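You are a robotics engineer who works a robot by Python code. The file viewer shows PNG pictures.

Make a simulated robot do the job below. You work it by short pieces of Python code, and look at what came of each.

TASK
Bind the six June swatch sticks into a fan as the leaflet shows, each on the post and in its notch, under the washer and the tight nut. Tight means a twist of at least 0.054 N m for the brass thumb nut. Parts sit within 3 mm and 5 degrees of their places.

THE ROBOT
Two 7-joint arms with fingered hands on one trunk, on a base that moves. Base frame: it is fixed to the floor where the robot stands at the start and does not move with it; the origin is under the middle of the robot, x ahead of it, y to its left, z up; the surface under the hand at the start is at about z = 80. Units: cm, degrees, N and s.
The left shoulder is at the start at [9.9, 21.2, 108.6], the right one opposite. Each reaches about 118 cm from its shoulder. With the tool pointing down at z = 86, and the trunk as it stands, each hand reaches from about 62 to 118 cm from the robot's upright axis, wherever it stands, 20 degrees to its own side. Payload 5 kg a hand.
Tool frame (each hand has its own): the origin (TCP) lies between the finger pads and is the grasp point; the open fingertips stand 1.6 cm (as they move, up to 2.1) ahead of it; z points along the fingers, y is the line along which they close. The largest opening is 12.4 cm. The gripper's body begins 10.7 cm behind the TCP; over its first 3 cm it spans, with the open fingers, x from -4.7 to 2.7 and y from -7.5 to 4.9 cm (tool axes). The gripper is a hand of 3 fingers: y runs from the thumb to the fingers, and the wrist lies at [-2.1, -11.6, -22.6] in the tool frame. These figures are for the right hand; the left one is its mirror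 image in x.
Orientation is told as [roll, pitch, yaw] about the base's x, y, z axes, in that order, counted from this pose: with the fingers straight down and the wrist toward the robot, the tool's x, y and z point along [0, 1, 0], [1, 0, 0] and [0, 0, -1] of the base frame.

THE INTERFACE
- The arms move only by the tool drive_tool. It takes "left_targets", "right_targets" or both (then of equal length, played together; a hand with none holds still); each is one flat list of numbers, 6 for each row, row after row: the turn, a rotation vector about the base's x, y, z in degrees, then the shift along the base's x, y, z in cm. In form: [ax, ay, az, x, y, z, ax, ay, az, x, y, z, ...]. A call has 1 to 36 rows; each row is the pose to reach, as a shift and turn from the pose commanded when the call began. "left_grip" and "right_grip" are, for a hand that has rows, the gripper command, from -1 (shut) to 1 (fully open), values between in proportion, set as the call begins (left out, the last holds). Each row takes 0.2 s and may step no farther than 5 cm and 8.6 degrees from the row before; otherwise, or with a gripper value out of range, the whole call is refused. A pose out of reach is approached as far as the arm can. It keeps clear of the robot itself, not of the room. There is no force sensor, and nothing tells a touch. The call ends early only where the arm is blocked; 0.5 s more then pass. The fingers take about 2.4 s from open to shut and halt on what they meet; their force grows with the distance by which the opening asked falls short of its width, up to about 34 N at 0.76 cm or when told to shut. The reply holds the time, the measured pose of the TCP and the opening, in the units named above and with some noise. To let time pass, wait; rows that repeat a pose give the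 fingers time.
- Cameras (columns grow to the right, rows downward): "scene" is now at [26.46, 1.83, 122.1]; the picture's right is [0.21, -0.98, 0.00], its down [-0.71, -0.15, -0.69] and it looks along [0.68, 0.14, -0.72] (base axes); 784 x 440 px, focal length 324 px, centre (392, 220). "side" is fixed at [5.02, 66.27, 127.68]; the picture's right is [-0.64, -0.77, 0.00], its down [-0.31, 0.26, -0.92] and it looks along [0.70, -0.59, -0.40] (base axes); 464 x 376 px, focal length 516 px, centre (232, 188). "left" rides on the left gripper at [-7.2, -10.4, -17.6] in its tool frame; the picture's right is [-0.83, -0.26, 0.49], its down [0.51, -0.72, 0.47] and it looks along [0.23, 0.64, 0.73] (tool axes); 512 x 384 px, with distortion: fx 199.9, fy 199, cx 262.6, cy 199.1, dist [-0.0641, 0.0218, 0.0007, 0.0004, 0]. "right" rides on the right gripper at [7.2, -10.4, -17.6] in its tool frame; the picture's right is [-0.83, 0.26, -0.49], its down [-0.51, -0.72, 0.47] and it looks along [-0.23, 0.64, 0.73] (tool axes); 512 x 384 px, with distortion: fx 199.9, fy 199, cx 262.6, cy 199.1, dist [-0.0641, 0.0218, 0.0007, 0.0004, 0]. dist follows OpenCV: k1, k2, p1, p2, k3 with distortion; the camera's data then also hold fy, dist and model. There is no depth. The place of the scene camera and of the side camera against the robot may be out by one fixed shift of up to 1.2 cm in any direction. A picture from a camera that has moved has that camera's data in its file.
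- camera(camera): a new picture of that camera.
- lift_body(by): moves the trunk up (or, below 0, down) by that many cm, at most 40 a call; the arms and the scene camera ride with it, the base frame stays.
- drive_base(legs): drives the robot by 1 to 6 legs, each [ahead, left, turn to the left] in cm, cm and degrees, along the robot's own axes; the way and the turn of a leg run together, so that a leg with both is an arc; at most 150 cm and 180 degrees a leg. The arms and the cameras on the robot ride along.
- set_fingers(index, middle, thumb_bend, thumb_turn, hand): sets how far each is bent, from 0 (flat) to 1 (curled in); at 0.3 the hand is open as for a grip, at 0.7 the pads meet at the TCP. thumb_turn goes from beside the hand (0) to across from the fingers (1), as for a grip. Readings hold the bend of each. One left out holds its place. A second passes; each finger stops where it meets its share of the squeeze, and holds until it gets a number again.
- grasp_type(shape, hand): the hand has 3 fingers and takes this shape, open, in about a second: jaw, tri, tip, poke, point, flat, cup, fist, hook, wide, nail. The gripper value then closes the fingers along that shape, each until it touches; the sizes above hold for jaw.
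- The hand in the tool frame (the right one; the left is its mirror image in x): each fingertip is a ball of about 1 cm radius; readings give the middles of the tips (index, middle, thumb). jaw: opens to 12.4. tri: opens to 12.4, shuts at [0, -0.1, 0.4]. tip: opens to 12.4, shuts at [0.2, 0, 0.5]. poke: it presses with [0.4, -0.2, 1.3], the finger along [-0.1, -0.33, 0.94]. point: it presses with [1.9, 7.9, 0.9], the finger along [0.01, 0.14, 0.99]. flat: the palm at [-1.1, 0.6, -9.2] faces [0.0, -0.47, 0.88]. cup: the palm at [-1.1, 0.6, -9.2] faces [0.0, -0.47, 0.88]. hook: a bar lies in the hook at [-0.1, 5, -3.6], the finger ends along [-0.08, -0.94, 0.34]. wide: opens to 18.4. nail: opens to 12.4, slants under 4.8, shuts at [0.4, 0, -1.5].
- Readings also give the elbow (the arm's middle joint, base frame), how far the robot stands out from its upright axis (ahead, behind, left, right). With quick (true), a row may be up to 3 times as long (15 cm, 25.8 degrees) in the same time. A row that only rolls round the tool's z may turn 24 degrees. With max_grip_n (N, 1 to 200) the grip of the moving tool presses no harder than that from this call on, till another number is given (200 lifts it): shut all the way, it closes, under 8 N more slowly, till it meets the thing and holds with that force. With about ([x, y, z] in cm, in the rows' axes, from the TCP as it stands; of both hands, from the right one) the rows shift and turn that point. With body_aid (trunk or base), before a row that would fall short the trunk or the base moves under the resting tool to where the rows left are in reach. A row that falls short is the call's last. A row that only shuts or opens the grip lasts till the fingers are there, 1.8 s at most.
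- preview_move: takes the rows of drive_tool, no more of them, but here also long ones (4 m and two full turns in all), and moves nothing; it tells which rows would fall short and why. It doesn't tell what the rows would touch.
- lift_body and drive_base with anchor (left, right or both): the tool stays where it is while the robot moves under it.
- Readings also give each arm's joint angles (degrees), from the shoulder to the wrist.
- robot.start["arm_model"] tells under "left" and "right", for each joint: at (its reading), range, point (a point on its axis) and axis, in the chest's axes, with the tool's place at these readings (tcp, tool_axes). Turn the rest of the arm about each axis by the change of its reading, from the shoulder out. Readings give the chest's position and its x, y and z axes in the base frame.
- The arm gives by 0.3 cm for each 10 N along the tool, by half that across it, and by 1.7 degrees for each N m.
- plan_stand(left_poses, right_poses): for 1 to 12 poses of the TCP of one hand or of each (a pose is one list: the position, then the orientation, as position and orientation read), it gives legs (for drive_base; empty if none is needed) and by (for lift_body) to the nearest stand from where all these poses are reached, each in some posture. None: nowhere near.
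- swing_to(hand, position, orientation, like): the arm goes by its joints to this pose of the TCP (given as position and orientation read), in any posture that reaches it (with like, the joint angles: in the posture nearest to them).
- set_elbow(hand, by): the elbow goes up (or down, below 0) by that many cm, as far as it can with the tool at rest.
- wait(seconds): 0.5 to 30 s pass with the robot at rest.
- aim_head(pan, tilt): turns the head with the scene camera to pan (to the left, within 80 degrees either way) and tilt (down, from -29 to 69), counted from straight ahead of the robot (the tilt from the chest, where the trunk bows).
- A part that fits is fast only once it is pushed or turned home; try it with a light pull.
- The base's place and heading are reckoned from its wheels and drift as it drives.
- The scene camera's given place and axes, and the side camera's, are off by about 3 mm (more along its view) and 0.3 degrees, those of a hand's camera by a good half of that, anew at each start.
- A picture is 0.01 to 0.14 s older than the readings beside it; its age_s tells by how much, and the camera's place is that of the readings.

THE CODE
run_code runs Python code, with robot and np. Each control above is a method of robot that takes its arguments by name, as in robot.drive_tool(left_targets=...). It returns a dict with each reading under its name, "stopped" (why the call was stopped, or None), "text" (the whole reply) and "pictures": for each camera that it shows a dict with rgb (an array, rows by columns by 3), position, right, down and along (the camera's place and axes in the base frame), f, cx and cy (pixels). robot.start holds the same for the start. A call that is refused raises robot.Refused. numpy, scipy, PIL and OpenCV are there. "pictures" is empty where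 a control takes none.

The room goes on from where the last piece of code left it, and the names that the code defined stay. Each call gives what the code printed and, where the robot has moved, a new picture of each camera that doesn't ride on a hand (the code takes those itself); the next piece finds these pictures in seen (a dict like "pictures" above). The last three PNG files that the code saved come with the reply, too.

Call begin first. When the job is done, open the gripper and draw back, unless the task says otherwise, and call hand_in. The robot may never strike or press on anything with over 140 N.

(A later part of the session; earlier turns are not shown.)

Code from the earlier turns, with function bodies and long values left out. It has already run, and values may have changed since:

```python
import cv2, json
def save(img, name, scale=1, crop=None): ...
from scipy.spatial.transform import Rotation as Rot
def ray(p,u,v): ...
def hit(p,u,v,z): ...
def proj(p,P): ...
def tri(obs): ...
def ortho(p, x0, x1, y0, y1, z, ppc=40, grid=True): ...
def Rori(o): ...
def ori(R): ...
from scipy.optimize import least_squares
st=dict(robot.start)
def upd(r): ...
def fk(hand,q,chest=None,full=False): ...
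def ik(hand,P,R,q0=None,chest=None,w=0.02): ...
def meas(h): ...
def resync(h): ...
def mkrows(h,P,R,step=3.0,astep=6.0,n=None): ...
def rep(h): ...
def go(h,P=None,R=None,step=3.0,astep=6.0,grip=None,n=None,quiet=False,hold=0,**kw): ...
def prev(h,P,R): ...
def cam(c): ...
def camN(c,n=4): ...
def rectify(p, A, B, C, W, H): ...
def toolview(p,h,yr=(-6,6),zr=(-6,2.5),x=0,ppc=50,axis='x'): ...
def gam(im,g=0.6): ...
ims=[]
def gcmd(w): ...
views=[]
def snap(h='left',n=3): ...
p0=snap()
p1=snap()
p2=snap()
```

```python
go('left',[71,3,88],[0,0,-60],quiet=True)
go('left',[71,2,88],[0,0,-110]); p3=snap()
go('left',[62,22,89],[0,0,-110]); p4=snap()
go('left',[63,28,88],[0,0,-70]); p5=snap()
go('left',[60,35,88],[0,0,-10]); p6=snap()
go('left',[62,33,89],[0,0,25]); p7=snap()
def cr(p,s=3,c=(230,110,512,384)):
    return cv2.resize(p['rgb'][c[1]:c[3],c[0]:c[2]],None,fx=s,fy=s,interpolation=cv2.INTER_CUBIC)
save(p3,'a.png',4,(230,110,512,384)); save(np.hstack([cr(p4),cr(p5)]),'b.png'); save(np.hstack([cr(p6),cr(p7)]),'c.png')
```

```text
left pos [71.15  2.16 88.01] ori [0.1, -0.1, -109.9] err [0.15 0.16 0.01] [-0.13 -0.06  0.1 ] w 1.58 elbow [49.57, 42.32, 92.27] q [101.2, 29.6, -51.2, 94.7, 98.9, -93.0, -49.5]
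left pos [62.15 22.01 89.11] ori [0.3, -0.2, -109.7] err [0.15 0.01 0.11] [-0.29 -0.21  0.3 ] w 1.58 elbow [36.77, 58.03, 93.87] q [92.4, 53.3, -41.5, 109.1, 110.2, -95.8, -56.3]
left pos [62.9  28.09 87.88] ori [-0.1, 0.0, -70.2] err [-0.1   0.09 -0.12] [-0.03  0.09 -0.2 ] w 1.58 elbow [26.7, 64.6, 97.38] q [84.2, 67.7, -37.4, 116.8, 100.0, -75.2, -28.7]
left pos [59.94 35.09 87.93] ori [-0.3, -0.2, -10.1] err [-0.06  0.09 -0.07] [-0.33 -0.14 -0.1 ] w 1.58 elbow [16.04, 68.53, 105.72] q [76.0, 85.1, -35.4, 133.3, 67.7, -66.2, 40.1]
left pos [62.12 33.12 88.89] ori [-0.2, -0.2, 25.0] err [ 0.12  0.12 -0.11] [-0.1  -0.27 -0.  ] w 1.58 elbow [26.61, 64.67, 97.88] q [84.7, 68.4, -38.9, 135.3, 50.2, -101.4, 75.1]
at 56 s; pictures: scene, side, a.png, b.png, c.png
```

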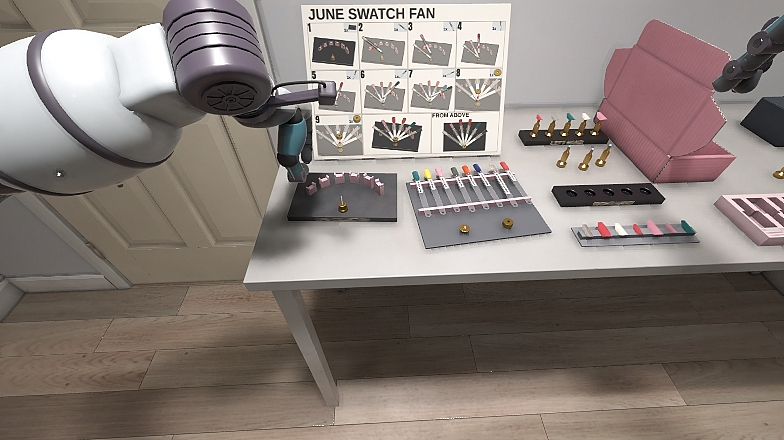

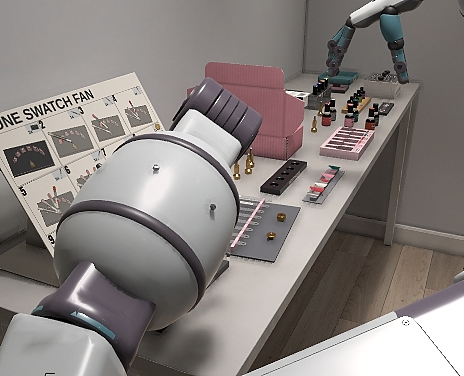

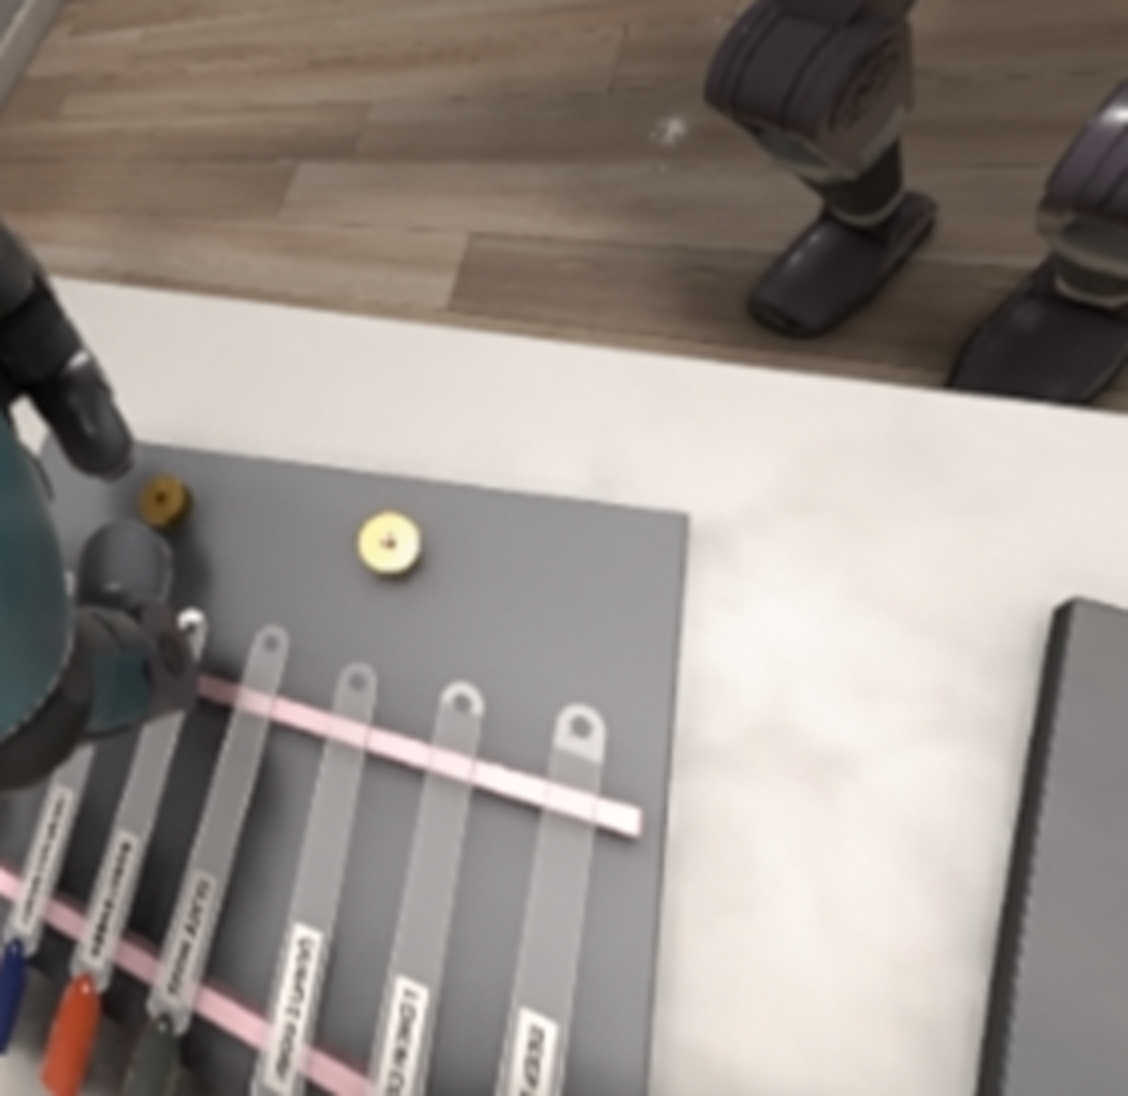

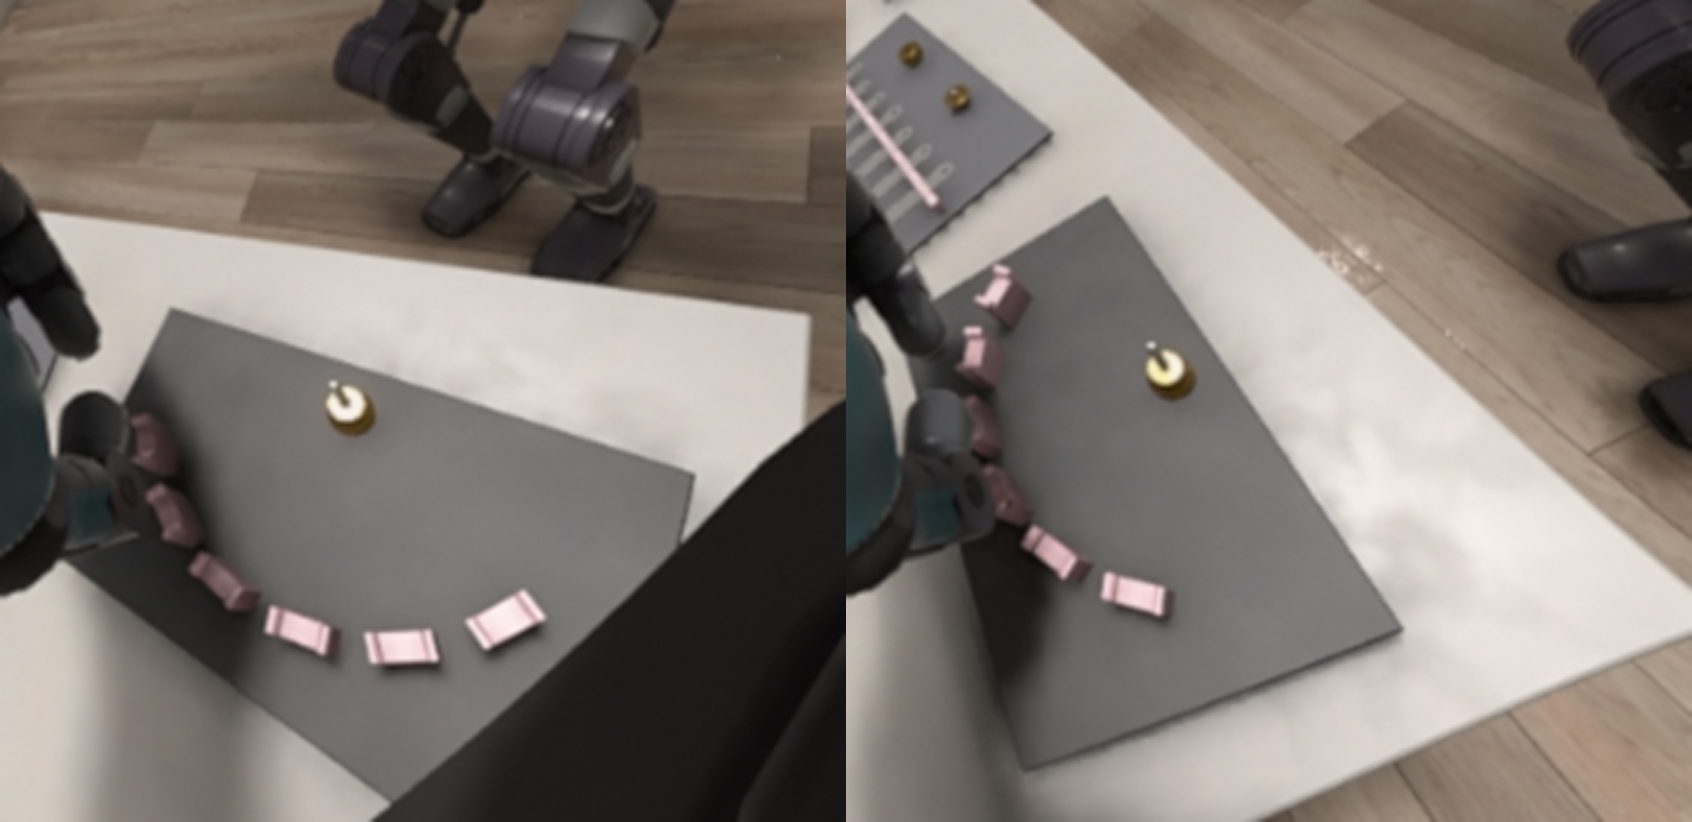

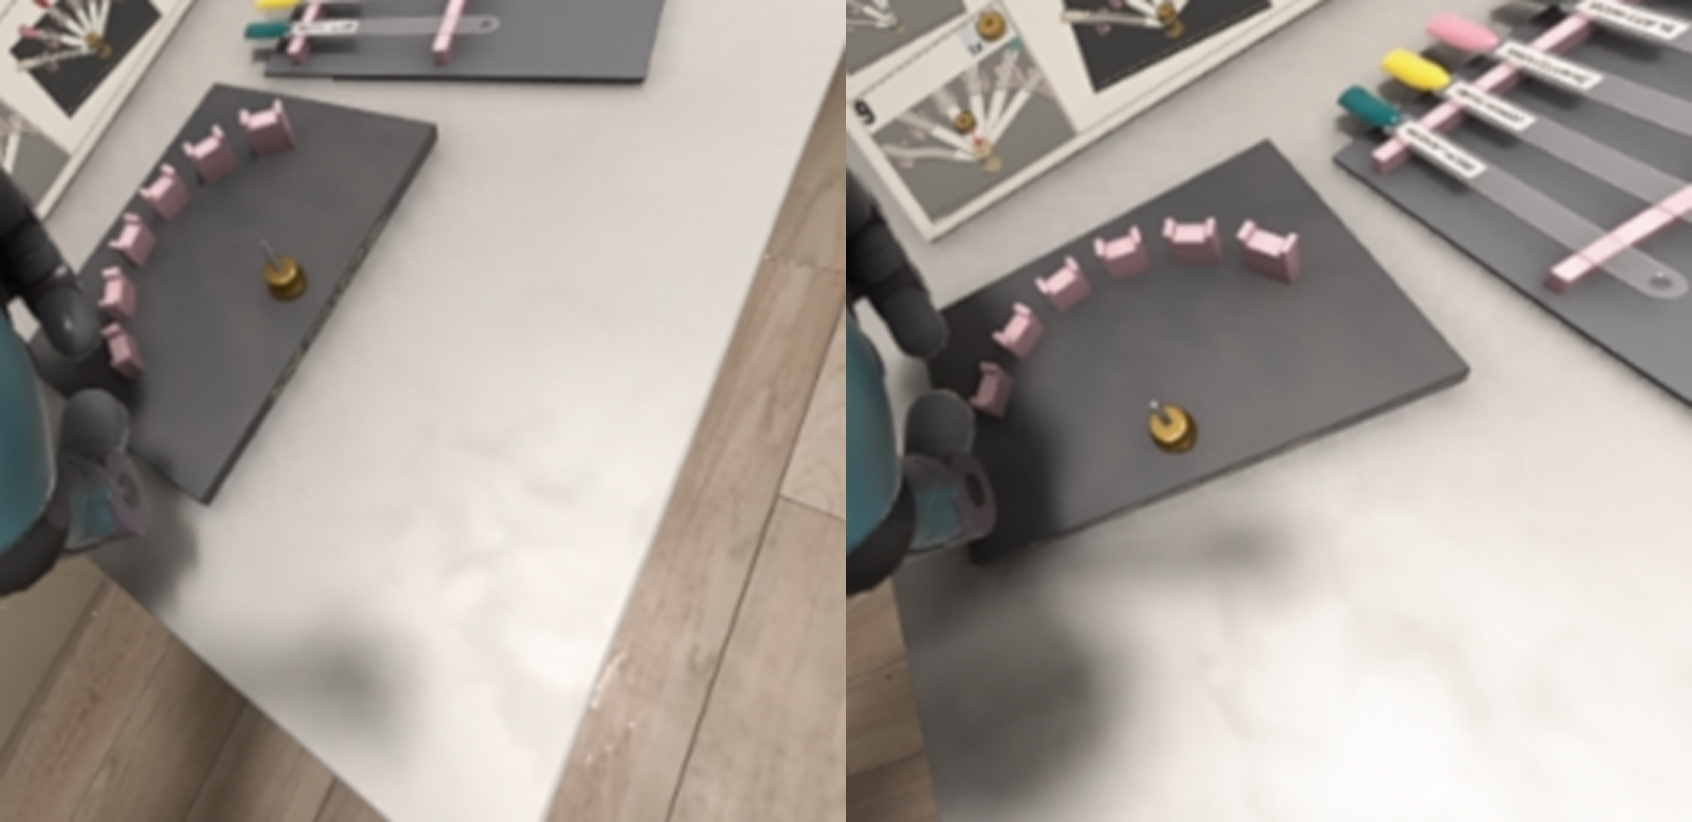

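```python
def px(u,v,s,c=(230,110),off=0): return (c[0]+(u-off+.5)/s-.5, c[1]+(v+.5)/s-.5)
print('post top before',tri([(p4,*px(333,385,3)),(p5,*px(1151,345,3,off=846))]))
print('post top after',tri([(p6,*px(265,243,3)),(p7,*px(1154,404,3,off=846))]))
print('jig FR before',tri([(p4,*px(170,309,3)),(p5,*px(1107,197,3,off=846)),(p1,*px(792,720,4))]))
print('jig FL before',tri([(p4,*px(694,474,3)),(p5,*px(1400,628,3,off=846))]))
print('jig FR after',tri([(p6,*px(436,125,3)),(p7,*px(1468,368,3,off=846))]))
print('jig BR after',tri([(p6,*px(215,84,3)),(p7,*px(1268,140,3,off=846))]))
print('table corner',tri([(p4,*px(808,314,3)),(p5,*px(1705,625,3,off=846))]))
print('mat FL',tri([(p0,*px(897,881,4)),(p1,*px(622,465,4)),(p2,*px(603,809,4)),(p3,*px(688,516,4))]))
for p in (p4,p5,p6,p7): print(p['tcp'],p['position'])
go('left',[62,36,100],[0,0,0])
S2=camN('scene',3); save(S2,'a.png',4,(240,130,560,300))
```

```text
post top before (array([56.03585141, 26.26164323, 84.76750905]), [array([0.03, 0.07]), array([ 0.02, -0.08])])
post top after (array([62.60706372, 26.84655284, 85.10876315]), [array([0.04, 0.  ]), array([-0.01, -0.03])])
jig FR before (array([57.66534075, 16.43311149, 81.50481307]), [array([ 1.27, -0.53]), array([-0.55, -0.43]), array([-1.95, -0.34])])
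jig FL before (array([50.64704253, 35.15434305, 81.43356209]), [array([0.1, 0.1]), array([ 0.02, -0.12])])
jig FR after (array([64.51273857, 16.80993563, 81.35943729]), [array([-0.12,  0.01]), array([0.17, 0.09])])
jig BR after (array([76.63894305, 21.61554204, 81.28177955]), [array([0.2 , 0.04]), array([-0.19, -0.17])])
table corner (array([44.35603174, 34.66230568, 81.64834771]), [array([2.19, 1.21]), array([-1.08, -2.66])])
mat FL (array([60.29940003, 10.06588534, 80.31888939]), [array([-0.23, -0.61]), array([0.86, 0.76]), array([-1.5 , -0.17]), array([-1.08, -0.94])])
[62.15 22.01 89.11] [ 58.77  34.38 106.71]
[62.9  28.09 87.88] [ 52.52  35.51 105.58]
[59.94 35.09 87.93] [ 48.33  30.   105.72]
[62.12 33.12 88.89] [ 55.6   22.3  106.61]
left pos [61.99 36.25 99.91] ori [0.3, -0.1, 0.1] err [-0.01  0.25 -0.09] [ 0.3 -0.1  0.1] w 1.58 elbow [22.92, 66.82, 103.37] q [91.5, 75.7, -30.6, 129.2, 71.9, -89.7, 45.2]
at 57 s; pictures: scene, side, a.png
```

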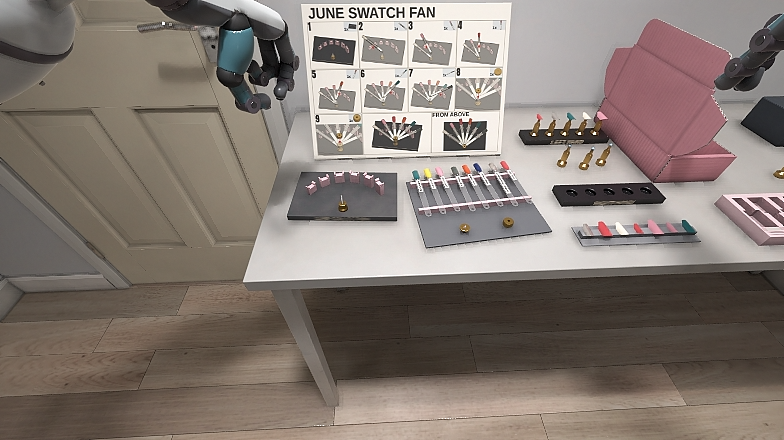

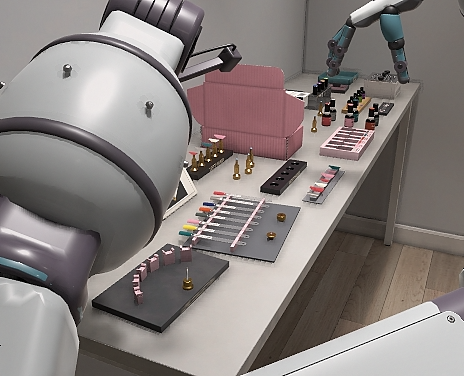

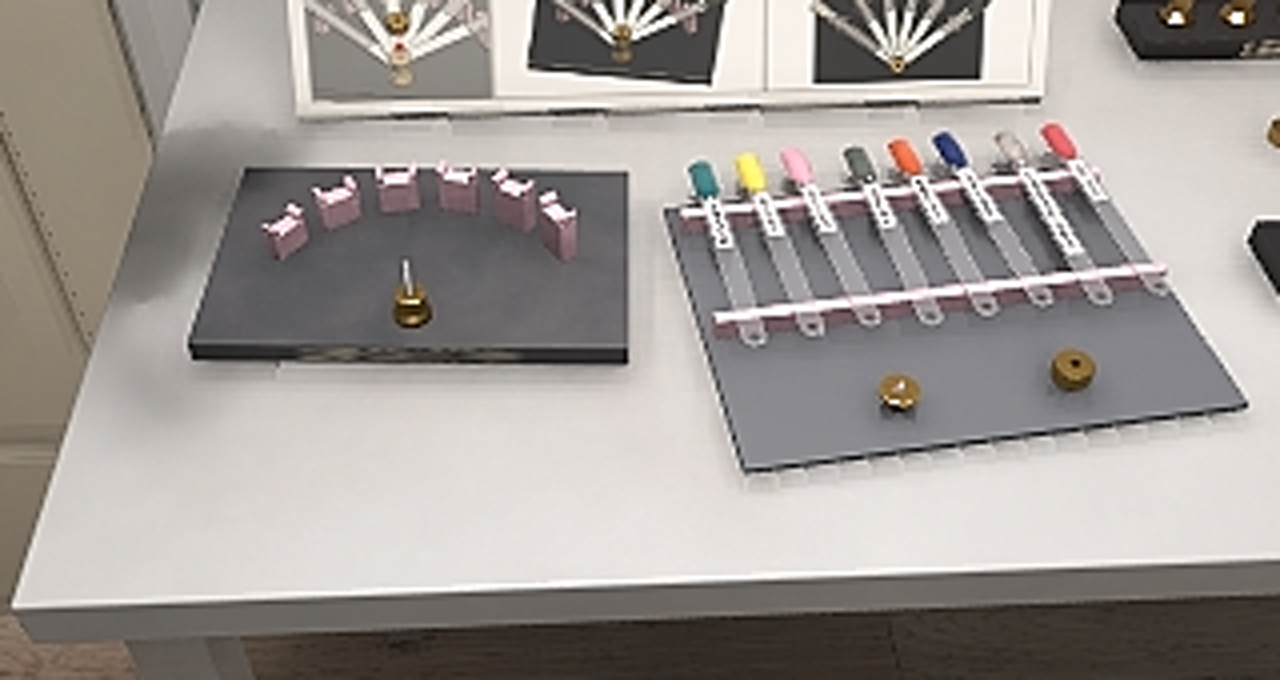

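```python
go('left',[70,14,94],[0,0,-60],quiet=True)
def tilt(yaw,ax=0,ay=0):
    return Rori([0,0,yaw])@Rot.from_rotvec([ax,ay,0],degrees=True).as_matrix()
go('left',[74,10,91],tilt(-60,0,20)); p8=snap()
go('left',[73,6,91],tilt(-60,0,-18)); p9=snap()
go('left',[73,9,91],tilt(-50,18,0)); p10=snap()
go('left',[66,30,100],[0,0,-20])
upd(robot.grasp_type(shape='nail',hand='right')); go('right',grip=gcmd(1.6),hold=2,quiet=True)
go('right',[70,-6,98],[0,0,40],quiet=True)
go('right',[72,-2,89],[0,0,40]); r0=snap('right')
go('right',[70,2,89],[0,0,80]); r1=snap('right')
go('right',[69,-2,90],[0,0,-5]); r2=snap('right')
go('right',[72,0,91],tilt(40,0,-20)); r3=snap('right')
go('right',[70,-10,100],[0,0,30])
save(np.hstack([cr(p,2) for p in (p8,p9,p10)]),'a.png')
cR=(0,110,282,384)
save(np.vstack([np.hstack([cr(p,2,cR) for p in (r0,r1)]),np.hstack([cr(p,2,cR) for p in (r2,r3)])]),'b.png')
```

```text
left pos [74.03  9.99 91.  ] ori [19.9, -0.1, -59.9] err [ 0.03 -0.01  0.  ] [-0.14  0.04  0.1 ] w 1.58 elbow [43.44, 52.01, 92.6] q [97.3, 42.4, -48.1, 118.0, 60.6, -81.1, -4.7]
left pos [72.92  6.09 90.96] ori [-18.2, 0.1, -60.2] err [-0.08  0.09 -0.04] [-0.01  0.22 -0.2 ] w 1.58 elbow [46.13, 46.67, 90.7] q [96.2, 35.4, -42.4, 99.0, 89.6, -85.6, -1.6]
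left pos [73.11  9.12 91.01] ori [0.1, 17.9, -49.9] err [0.11 0.12 0.01] [-0.02 -0.14  0.07] w 1.58 elbow [49.15, 46.09, 96.59] q [105.8, 34.7, -53.1, 102.9, 74.3, -98.4, 8.8]
left pos [66.02 30.14 99.97] ori [0.1, -0.1, -20.2] err [ 0.02  0.14 -0.03] [ 0.06 -0.13 -0.2 ] w 1.58 elbow [29.32, 64.52, 101.09] q [96.0, 67.0, -34.5, 123.3, 76.7, -86.4, 27.6]
right pos [71.86 -2.11 89.05] ori [-0.1, 0.2, 40.0] err [-0.14 -0.11  0.05] [-0.21  0.09  0.  ] w 1.47 elbow [47.08, -49.5, 97.48] q [107.0, 39.9, -62.6, 115.3, 64.1, -77.2, 29.5]
right pos [69.87  1.93 89.03] ori [0.1, -0.1, 80.3] err [-0.13 -0.07  0.03] [0.12 0.08 0.3 ] w 1.47 elbow [49.26, -46.01, 96.8] q [107.1, 35.0, -61.2, 105.8, 88.5, -74.9, -14.8]
right pos [68.91 -1.96 89.94] ori [0.2, 0.0, -5.1] err [-0.09  0.04 -0.06] [ 0.2  -0.02 -0.1 ] w 1.47 elbow [50.41, -44.87, 99.18] q [111.1, 33.7, -68.1, 122.4, 47.9, -104.5, 79.7]
right pos [7.195e+01 5.000e-02 9.102e+01] ori [-20.3, 0.2, 40.0] err [-0.05  0.05  0.02] [-0.36 -0.04  0.  ] w 1.47 elbow [50.97, -45.43, 103.16] q [117.4, 34.5, -74.5, 119.2, 50.8, -85.8, 33.7]
right pos [ 69.88 -10.13 100.04] ori [0.1, 0.1, 29.9] err [-0.12 -0.13  0.04] [ 0.04  0.14 -0.1 ] w 1.47 elbow [43.89, -54.9, 105.28] q [118.3, 48.5, -61.2, 118.9, 73.6, -83.3, 37.1]
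at 83 s; pictures: scene, side, a.png, b.png
```

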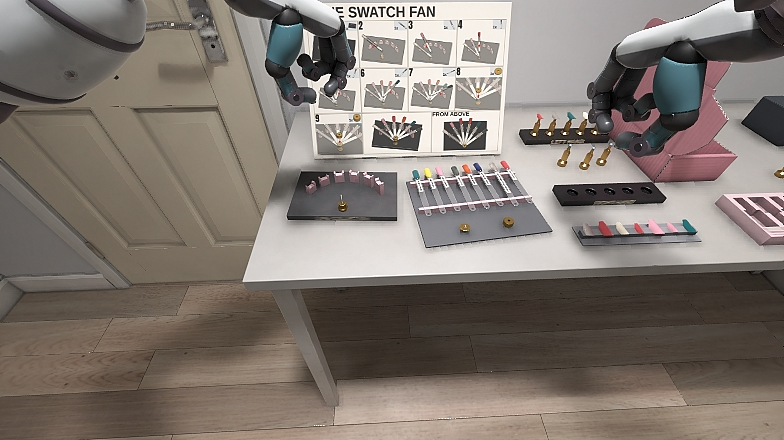

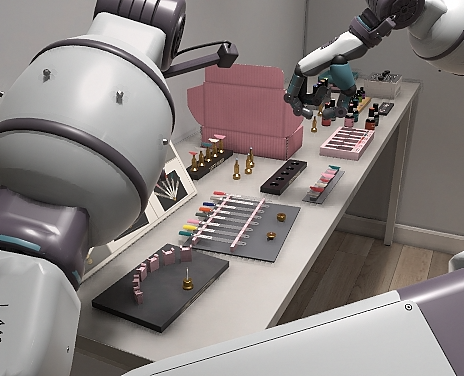

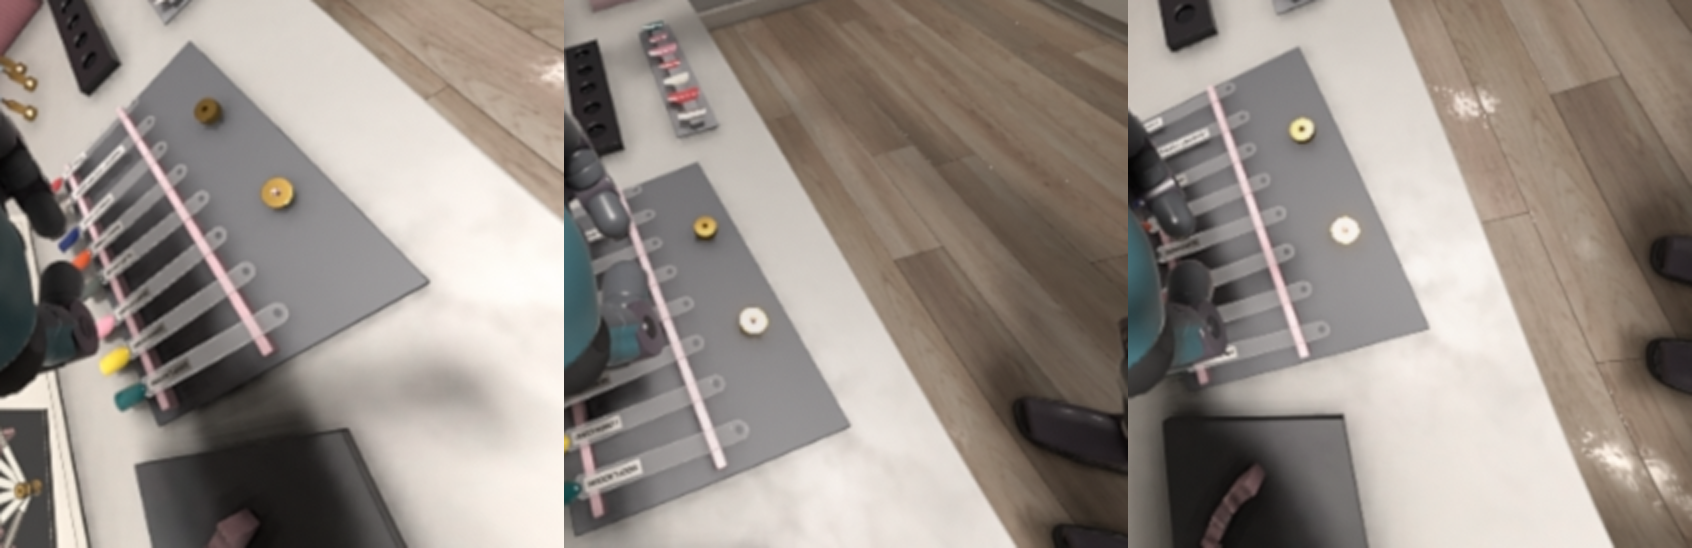

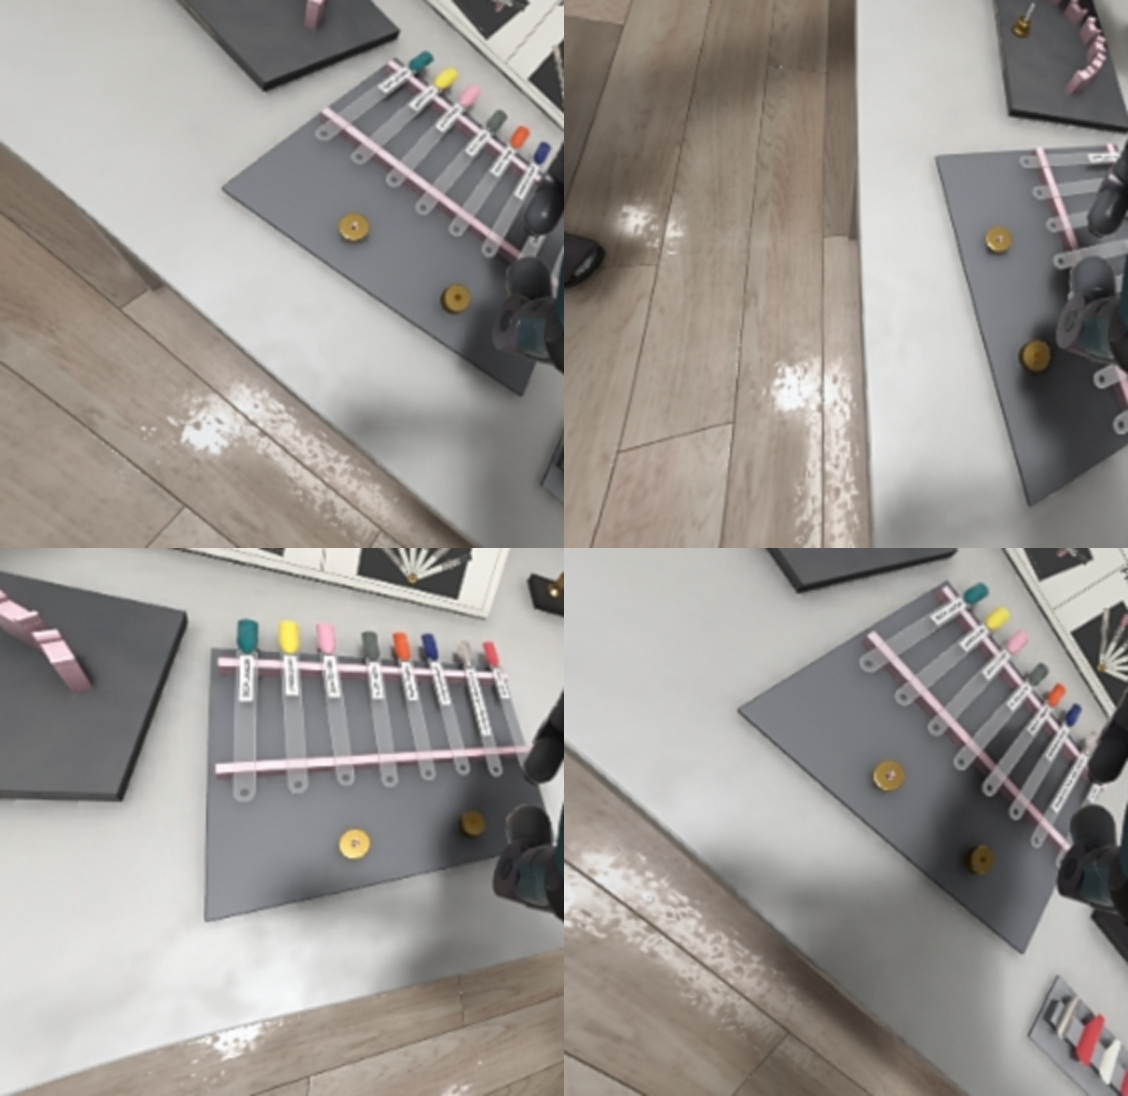

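```python
np.set_printoptions(suppress=True,precision=3,linewidth=160)
names=['teal','yellow','pink','grey','orange','navy','beige','red']
man={0:[(546,900),(470,776),(405,670),(370,570),(320,494),(279,428),(255,360),(218,307),(395,364)],
 1:[(379,503),(331,434),(288,375),(265,314),(231,268),(202,229),(187,184),None,(296,172)],
 2:[(358,636),(380,540),(401,451),(438,371),(455,294),(469,224),(501,159),None,(612,234)],
 3:[(580,726),(461,702),(357,681),(271,642),(191,625),None,None,None,(160,498)]}
PT={}
for i,n in enumerate(names+['nut']):
    obs=[(views[k],*px(*man[k][i],4)) for k in man if man[k][i] is not None]
    PT[n]=tri(obs)[0] if len(obs)>1 else hit(obs[0][0],*obs[0][1:],81.3)
    print(n,PT[n])
def patch(p,X,half=1.2,ppc=40,chan=None):
    n=int(2*half*ppc); a=(np.arange(n)-(n-1)/2)/ppc
    Y,Xx=np.meshgrid(-a,-a); P=np.stack([X[0]+Xx,X[1]+Y,np.full_like(Y,X[2])],-1)
    uv=proj(p,P).astype(np.float32)
    return cv2.remap(np.asarray(p['rgb'],np.float32),uv[...,0],uv[...,1],cv2.INTER_CUBIC),P
def findhole(p,X,search=0.35,rin=0.17,rout=0.4,sign=1):
    ppc=40; im,P=patch(p,X,1.2,ppc); g=im.mean(-1)
    k=int((rout+.03)*ppc); a=np.arange(-k,k+1)/ppc; r=np.hypot(*np.meshgrid(a,a))
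    inn=np.exp(-(r/rin)**4); out=((r>rin*1.5)&(r<rout)).astype(float)
    K=sign*(out/out.sum()-inn/inn.sum())
    resp=cv2.filter2D(g,-1,K.astype(np.float32))
    d=np.linalg.norm(P[...,:2]-X[:2],axis=-1); resp2=np.where(d<search,resp,-1e9)
    i,j=np.unravel_index(resp2.argmax(),resp.shape)
    di=0.5*(resp[i-1,j]-resp[i+1,j])/(resp[i-1,j]-2*resp[i,j]+resp[i+1,j]); dj=0.5*(resp[i,j-1]-resp[i,j+1])/(resp[i,j-1]-2*resp[i,j]+resp[i,j+1])
    di=np.clip(di,-1,1); dj=np.clip(dj,-1,1)
    Q=P[i,j]+np.array([-di/ppc,-dj/ppc,0])
    vis=im.copy(); cv2.circle(vis,(int(j),int(i)),1,(255,0,0),-1)
    return proj(p,Q),resp[i,j],np.clip(vis,0,255).astype(np.uint8),d[i,j]
cal=[('left',p) for p in (p0,p1,p2,p3,p8,p9,p10)]+[('right',p) for p in (r0,r1,r2,r3)]
rows=[];OBS=[]
for k,(h,p) in enumerate(cal):
    row=[]
    for n in names+['nut']:
        uv,s,vis,d=findhole(p,PT[n],0.5 if h=='right' else .35)
        ok=s>6 and d<(0.47 if h=='right' else .32)
        cv2.putText(vis,'%d'%s,(2,12),0,.4,(0,255,0) if ok else (255,0,0),1)
        if ok: OBS.append((k,n,uv))
        row.append(vis)
    rows.append(np.hstack(row))
save(np.vstack(rows),'a.png')
```

```text
teal [66.671 11.792 81.885]
yellow [68.306  9.521 81.891]
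pink [69.988  7.213 81.796]
grey [71.118  4.606 81.804]
orange [72.753  2.322 81.836]
navy [74.449 -0.015 81.718]
beige [75.631 -2.696 81.677]
red [77.698 -5.405 81.3  ]
nut [70.759 -2.237 81.495]
at 83 s; pictures: a.png
```

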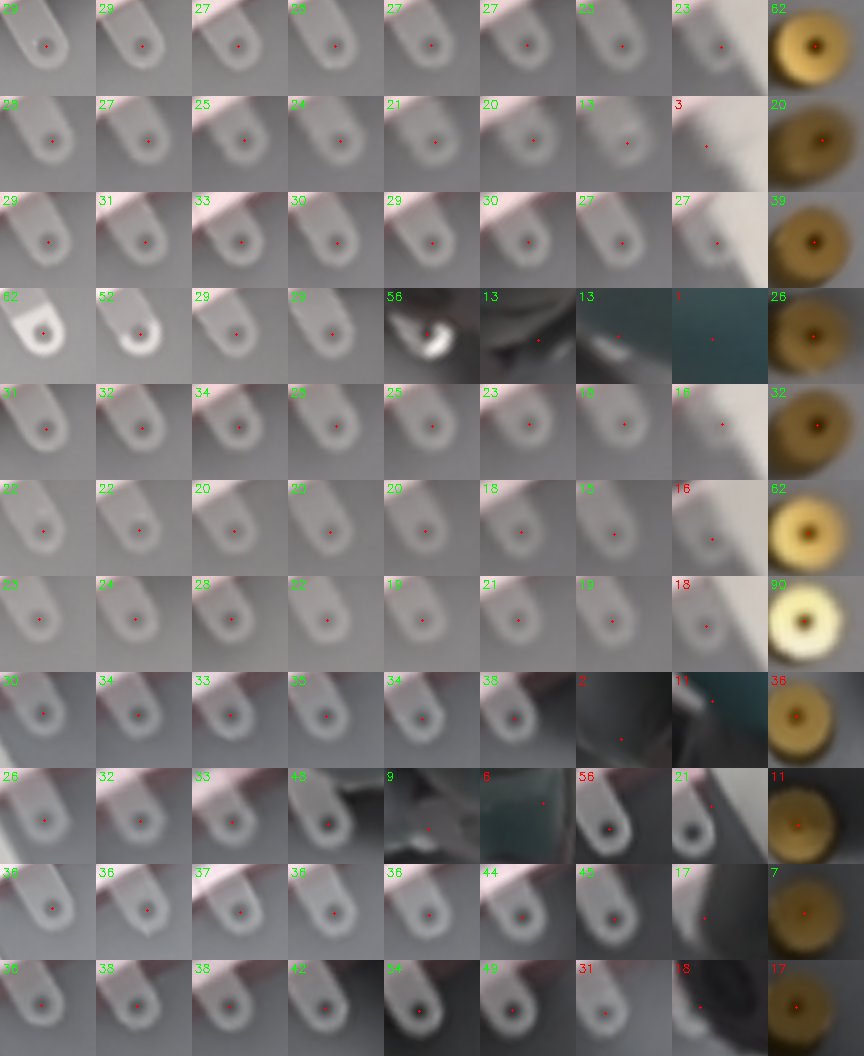

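```python
bad={(3,'orange'),(3,'navy'),(3,'beige'),(8,'orange'),(8,'red'),(9,'nut')}
O=[o for o in OBS if (o[0],o[1]) not in bad and o[1]!='red']
for k,n in [(8,'beige'),(10,'beige'),(7,'nut')]:
    O.append((k,n,findhole(cal[k][1],PT[n],0.65)[0]))
def corr(p,c):
    q=dict(p); M=np.stack([p['right'],p['down'],p['along']],1); U,_,V=np.linalg.svd(M); M=U@V
    q['position']=np.array(p['position'])+M@c[3:6]
    M=M@Rot.from_rotvec(c[:3],degrees=True).as_matrix()
    q['right'],q['down'],q['along']=M.T
    return q
pn=[n for n in names if n!='red']+['nut']
def res(x,prior=True):
    C={'left':x[:6],'right':x[6:12]}; X=dict(zip(pn,x[12:].reshape(-1,3)))
    cs=[corr(p,C[h]) for h,p in cal]
    r=np.concatenate([proj(cs[k],X[n])-uv for k,n,uv in O])
    return np.r_[r,x[:12]/0.2*0.15] if prior else r
x0=np.r_[np.zeros(12),np.concatenate([PT[n] for n in pn])]
s=least_squares(res,x0,loss='soft_l1',f_scale=0.3)
print(s.x[:12]); r=res(s.x,False).reshape(-1,2); print('rms',r.std(0))
for k in range(len(cal)):
    m=[i for i,o in enumerate(O) if o[0]==k]; print(k,r[m].mean(0),r[m].std(0))
print(dict(zip(pn,s.x[12:].reshape(-1,3))))
```

```text
[ 0.601  0.34   0.09  -0.052  0.144  0.235 -0.232  0.324 -0.185 -0.017  0.005 -0.203]
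rms [0.54  0.527]
0 [0.817 0.352] [0.05  0.083]
1 [-0.211  0.401] [0.038 0.216]
2 [-0.372 -0.076] [0.093 0.107]
3 [-0.854 -0.249] [0.193 0.054]
4 [0.264 0.03 ] [0.133 0.168]
5 [-0.286 -0.06 ] [0.223 0.081]
6 [ 0.885 -0.502] [0.103 0.086]
7 [-0.558  0.081] [0.042 0.089]
8 [ 0.072 -0.091] [0.039 0.124]
9 [-0.057 -1.326] [0.275 0.186]
10 [0.476 0.733] [0.055 0.117]
{'teal': array([66.729, 11.684, 81.986]), 'yellow': array([68.321,  9.417, 82.017]), 'pink': array([69.928,  7.157, 82.037]), 'grey': array([71.005,  4.58 , 82.055]), 'orange': array([72.579,  2.334, 82.131]), 'navy': array([74.174,  0.084, 82.156]), 'beige': array([75.291, -2.54 , 82.065]), 'nut': array([70.517, -1.978, 82.056])}
at 83 s; pictures: none, as the robot has not moved
```

```python
extra={'matFL':[(0,px(899,882,4)),(1,px(623,465,4)),(2,px(604,810,4)),(3,px(688,515,4)),(4,px(429,282,2)),(5,px(850,426,2,off=564)),(6,px(1429,329,2,off=1128)),
  (7,px(222,188,2,(0,110))),(8,px(936,156,2,(0,110),564)),(9,px(206,920-548,2,(0,110))),(10,px(738,711-548,2,(0,110),564))],
 'matFR':[(0,px(363,208,4)),(1,px(284,72,4)),(2,px(738,78,4)),(4,px(191,41,2)),(5,px(697,162,2,off=564)),(6,px(1299,46,2,off=1128)),(7,px(522,395,2,(0,110))),(8,px(1031,505,2,(0,110),564)),(10,px(1021,952-548,2,(0,110),564))],
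 'washer':[(0,px(554,596,4)),(1,px(402,315,4)),(2,px(558,485,4)),(3,px(389,543,4)),(4,px(277.5,192.5,2)),(5,px(753,321,2,off=564)),(6,px(1345,230,2,off=1128)),(7,px(353.5,227,2,(0,110))),(8,px(998.5,240,2,(0,110),564)),(9,px(354.5,844-548,2,(0,110))),(10,px(888.5,776-548,2,(0,110),564))]}
O2=list(O)
for n,l in extra.items():
    PT[n]=tri([(cal[k][1],*uv) for k,uv in l])[0]
    O2+=[(k,n,np.array(uv)) for k,uv in l]
pn2=pn+list(extra)
nv=len(cal)
def res2(x,prior=True):
    C={'left':x[:6],'right':x[6:12]}; V=x[12:12+6*nv].reshape(nv,6); X=dict(zip(pn2,x[12+6*nv:].reshape(-1,3)))
    cs=[corr(p,C[h]+V[i]) for i,(h,p) in enumerate(cal)]
    r=np.concatenate([(proj(cs[k],X[n])-uv)/(0.35 if n in extra else 0.12) for k,n,uv in O2])
    return np.r_[r,x[:12]/0.18,(V/[.15,.15,.15,.07,.07,.07]).ravel()] if prior else r
x0=np.r_[np.zeros(12+6*nv),np.concatenate([PT[n] for n in pn2])]
s=least_squares(res2,x0,loss='soft_l1',f_scale=2)
CC={'left':s.x[:6],'right':s.x[6:12]}; V=s.x[12:12+6*nv].reshape(nv,6); print(CC); print(V); print(res2(s.x,False).std())
PT.update(dict(zip(pn2,s.x[12+6*nv:].reshape(-1,3))))
for n in pn2: print(n,PT[n])
cs=[corr(p,CC[h]+V[i]) for i,(h,p) in enumerate(cal)]
def ortho2(p,O,hd,ar,br,z,ppc=50,grid=1,g=1.0):
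    # a along heading hd (up), b to the left; O origin xy
    ea=np.array([np.cos(np.radians(hd)),np.sin(np.radians(hd)),0]); eb=np.array([-ea[1],ea[0],0])
    a=ar[1]-(np.arange(int((ar[1]-ar[0])*ppc))+.5)/ppc; b=br[1]-(np.arange(int((br[1]-br[0])*ppc))+.5)/ppc
    B,A=np.meshgrid(b,a); P=np.array([O[0],O[1],z])+A[...,None]*ea+B[...,None]*eb
    uv=proj(p,P).astype(np.float32)
    im=cv2.remap(np.asarray(p['rgb']),uv[...,0],uv[...,1],cv2.INTER_CUBIC).copy()
    if g!=1: im=gam(im,g)
    if grid:
        for x in np.arange(np.ceil(ar[0]),ar[1]+1e-6,grid):
            r=int((ar[1]-x)*ppc); cv2.putText(im,'%g'%x,(2,r+4),0,.4,(255,255,0),1)
            for y in np.arange(np.ceil(br[0]),br[1]+1e-6,grid):
                c=int((br[1]-y)*ppc); cv2.circle(im,(c,r),2 if (x==0 and y==0) else 1,(0,255,255) if (x==0 or y==0) else (255,0,0),-1)
        for y in np.arange(np.ceil(br[0]),br[1]+1e-6,grid):
            c=int((br[1]-y)*ppc); cv2.putText(im,'%g'%y,(c-8,12),0,.4,(255,255,0),1)
    return im
zs=np.mean([PT[n][2] for n in pn[:7]]); print(zs)
save(ortho2(cs[9],PT['teal'],32,(-7,14),(-22,2),zs,55),'a.png')
save(ortho2(cs[2],PT['teal'],32,(-7,14),(-22,2),zs,55),'b.png')
```

```text
{'left': array([0.048, 0.119, 0.002, 0.061, 0.015, 0.324]), 'right': array([-0.133,  0.006, -0.095,  0.107, -0.016, -0.219])}
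[[-0.089  0.069  0.038  0.033  0.042 -0.014]
 [-0.065 -0.026 -0.041 -0.009  0.013 -0.081]
 [ 0.046 -0.048  0.053 -0.07   0.001 -0.029]
 [-0.034 -0.046 -0.058 -0.023 -0.007  0.07 ]
 [ 0.002  0.173  0.054  0.044  0.004  0.116]
 [ 0.056 -0.107  0.027 -0.033 -0.004 -0.01 ]
 [ 0.121  0.085 -0.073  0.07  -0.048  0.008]
 [-0.069 -0.071  0.052 -0.023  0.029 -0.02 ]
 [-0.022  0.066 -0.052  0.014 -0.005  0.027]
 [ 0.161 -0.041 -0.018  0.003 -0.061 -0.074]
 [-0.156  0.05  -0.046  0.021  0.031  0.031]]
0.4573586025205132
teal [66.681 11.731 82.041]
yellow [68.291  9.483 82.023]
pink [69.922  7.236 81.995]
grey [71.033  4.661 81.97 ]
orange [72.665  2.402 81.935]
navy [74.301  0.134 81.903]
beige [75.42  -2.451 81.87 ]
nut [70.612 -1.941 81.828]
matFL [60.369 10.041 80.474]
matFR [72.44  -9.657 80.33 ]
washer [66.393  4.923 81.344]
81.9623765574366
at 83 s; pictures: a.png, b.png
```

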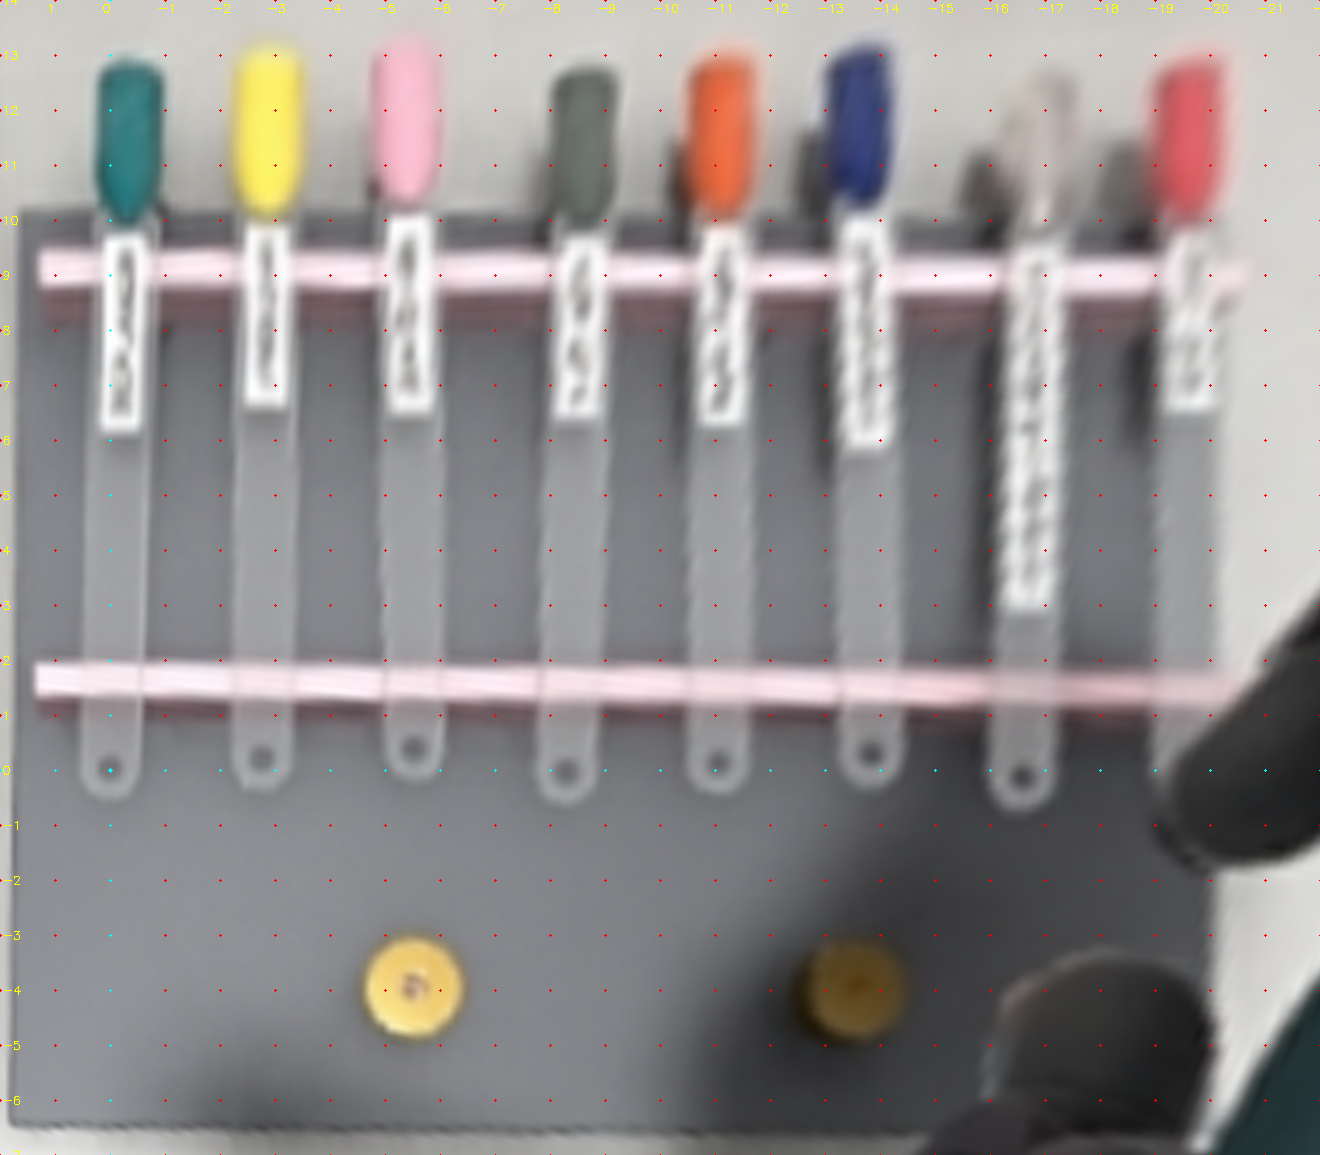

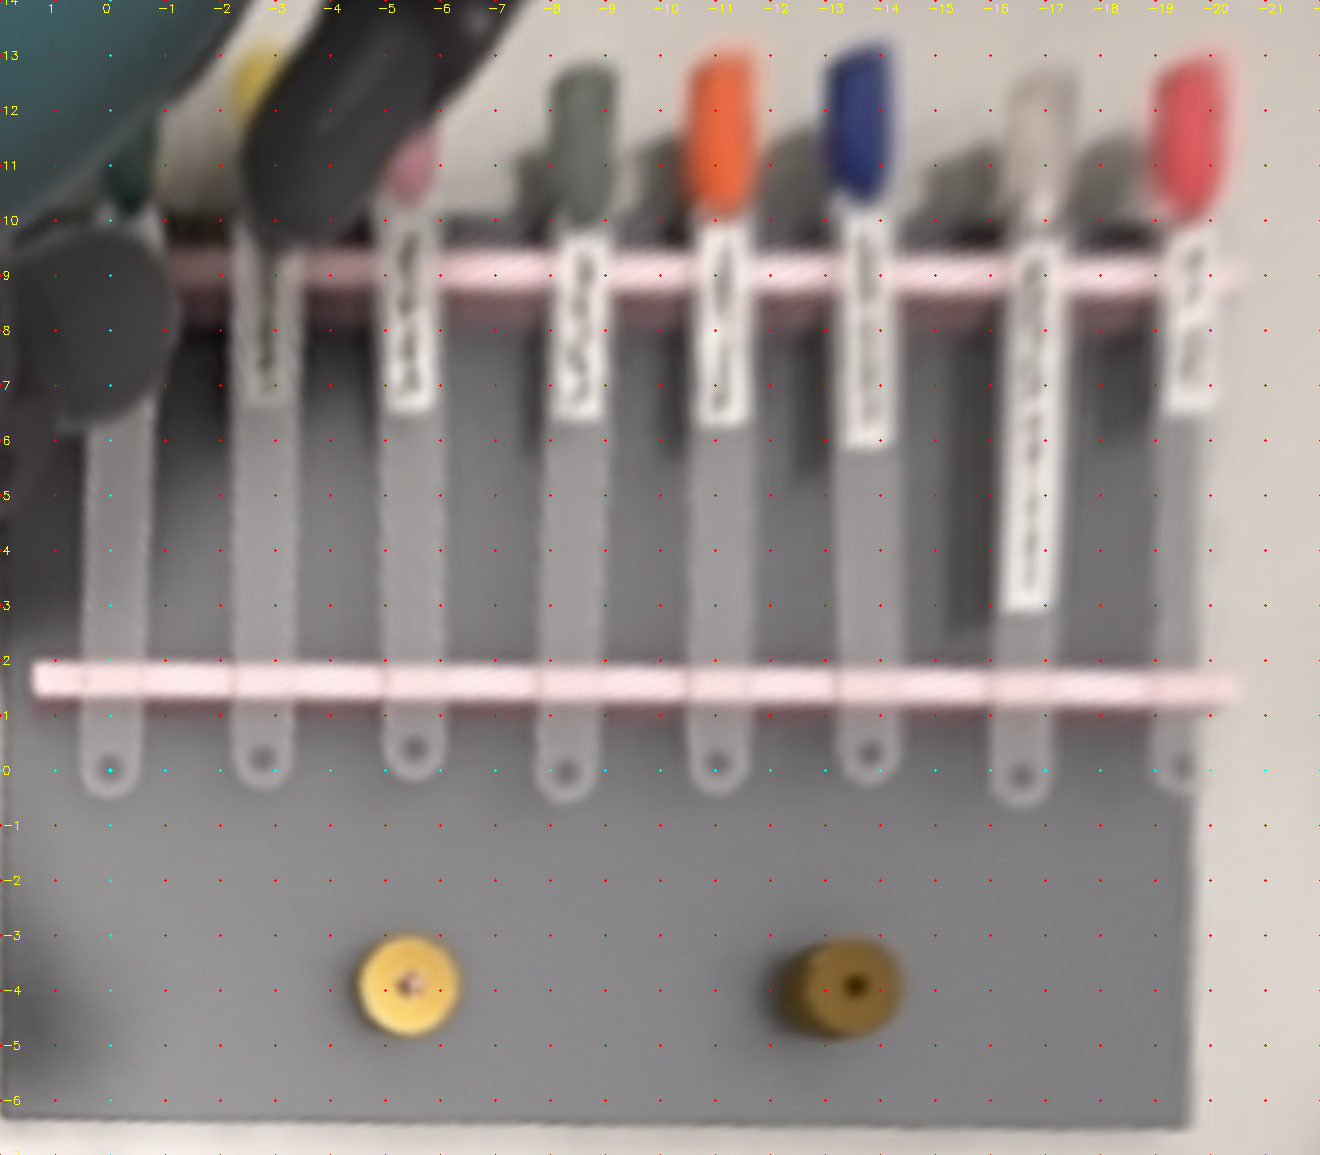

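```python
go('right',[66,-24,104],[0,0,30],quiet=True)
go('left',[58,16,110],[0,0,-60],quiet=True)
go('left',[46,6,123],[0,0,-78])
upd(robot.aim_head(pan=12,tilt=0))
ims=[];nailp=[]
for w in [1.6,0.9,0.3]:
    go('left',grip=gcmd(w),hold=3,quiet=True)
    print(w,st['left_width'],st['left_bend'],st['left_fingertips'])
    p=camN('scene',3); nailp.append((p,meas('left'),st['left_fingertips']))
    q=dict(p); q['position']=p['position']+np.array([0.3,-0.85,0.9])
    im=gam(toolview(q,'left',(-6,6),(-3.5,0.5),-0.4,110))
    for t in st['left_fingertips']: cv2.circle(im,(int((t[1]+6)*110),int((t[2]+3.5)*110)),105,(0,255,0),1)
    ims.append(im)
save(np.vstack(ims),'a.png')
go('left',grip=gcmd(1.2),hold=3,quiet=True)
go('left',[46,6,123],tilt(-78,0,0)@Rot.from_rotvec([0,-35,0],degrees=True).as_matrix())
p=camN('scene',3); uv=proj(p,meas('left')[0]).astype(int)
save(gam(p['rgb']),'b.png',7,(uv[0]-100,uv[1]-70,uv[0]+80,uv[1]+50))
```

```text
left pos [ 46.04   6.3  122.96] ori [-0.2, 0.0, -77.9] err [ 0.04  0.3  -0.04] [-0.04  0.2   0.1 ] w 1.58 elbow [50.16, 47.51, 112.45] q [127.6, 35.3, -33.4, 121.1, 114.6, -100.7, 18.2]
1.6 1.58 [0.73, 0.93, 0.5, 1.0] [[-0.53, 1.77, -1.37], [1.32, -0.51, -5.79], [-0.22, -1.76, -1.69]]
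0.9 0.78 [0.74, 0.93, 0.5, 1.0] [[-0.49, 1.38, -1.41], [1.32, -0.51, -5.79], [-0.25, -1.52, -1.66]]
0.3 0.36 [0.74, 0.93, 0.52, 1.0] [[-0.55, 1.16, -1.53], [1.26, -0.4, -5.76], [-0.27, -1.21, -1.72]]
left pos [ 46.02   6.06 123.05] ori [-35.1, 0.0, -77.9] err [0.02 0.06 0.05] [-0.02  0.1   0.1 ] w 1.23 elbow [50.32, 47.29, 105.62] q [118.0, 35.2, -33.6, 111.8, 132.0, -95.7, 28.0]
at 98 s; pictures: scene, side, a.png, b.png
```

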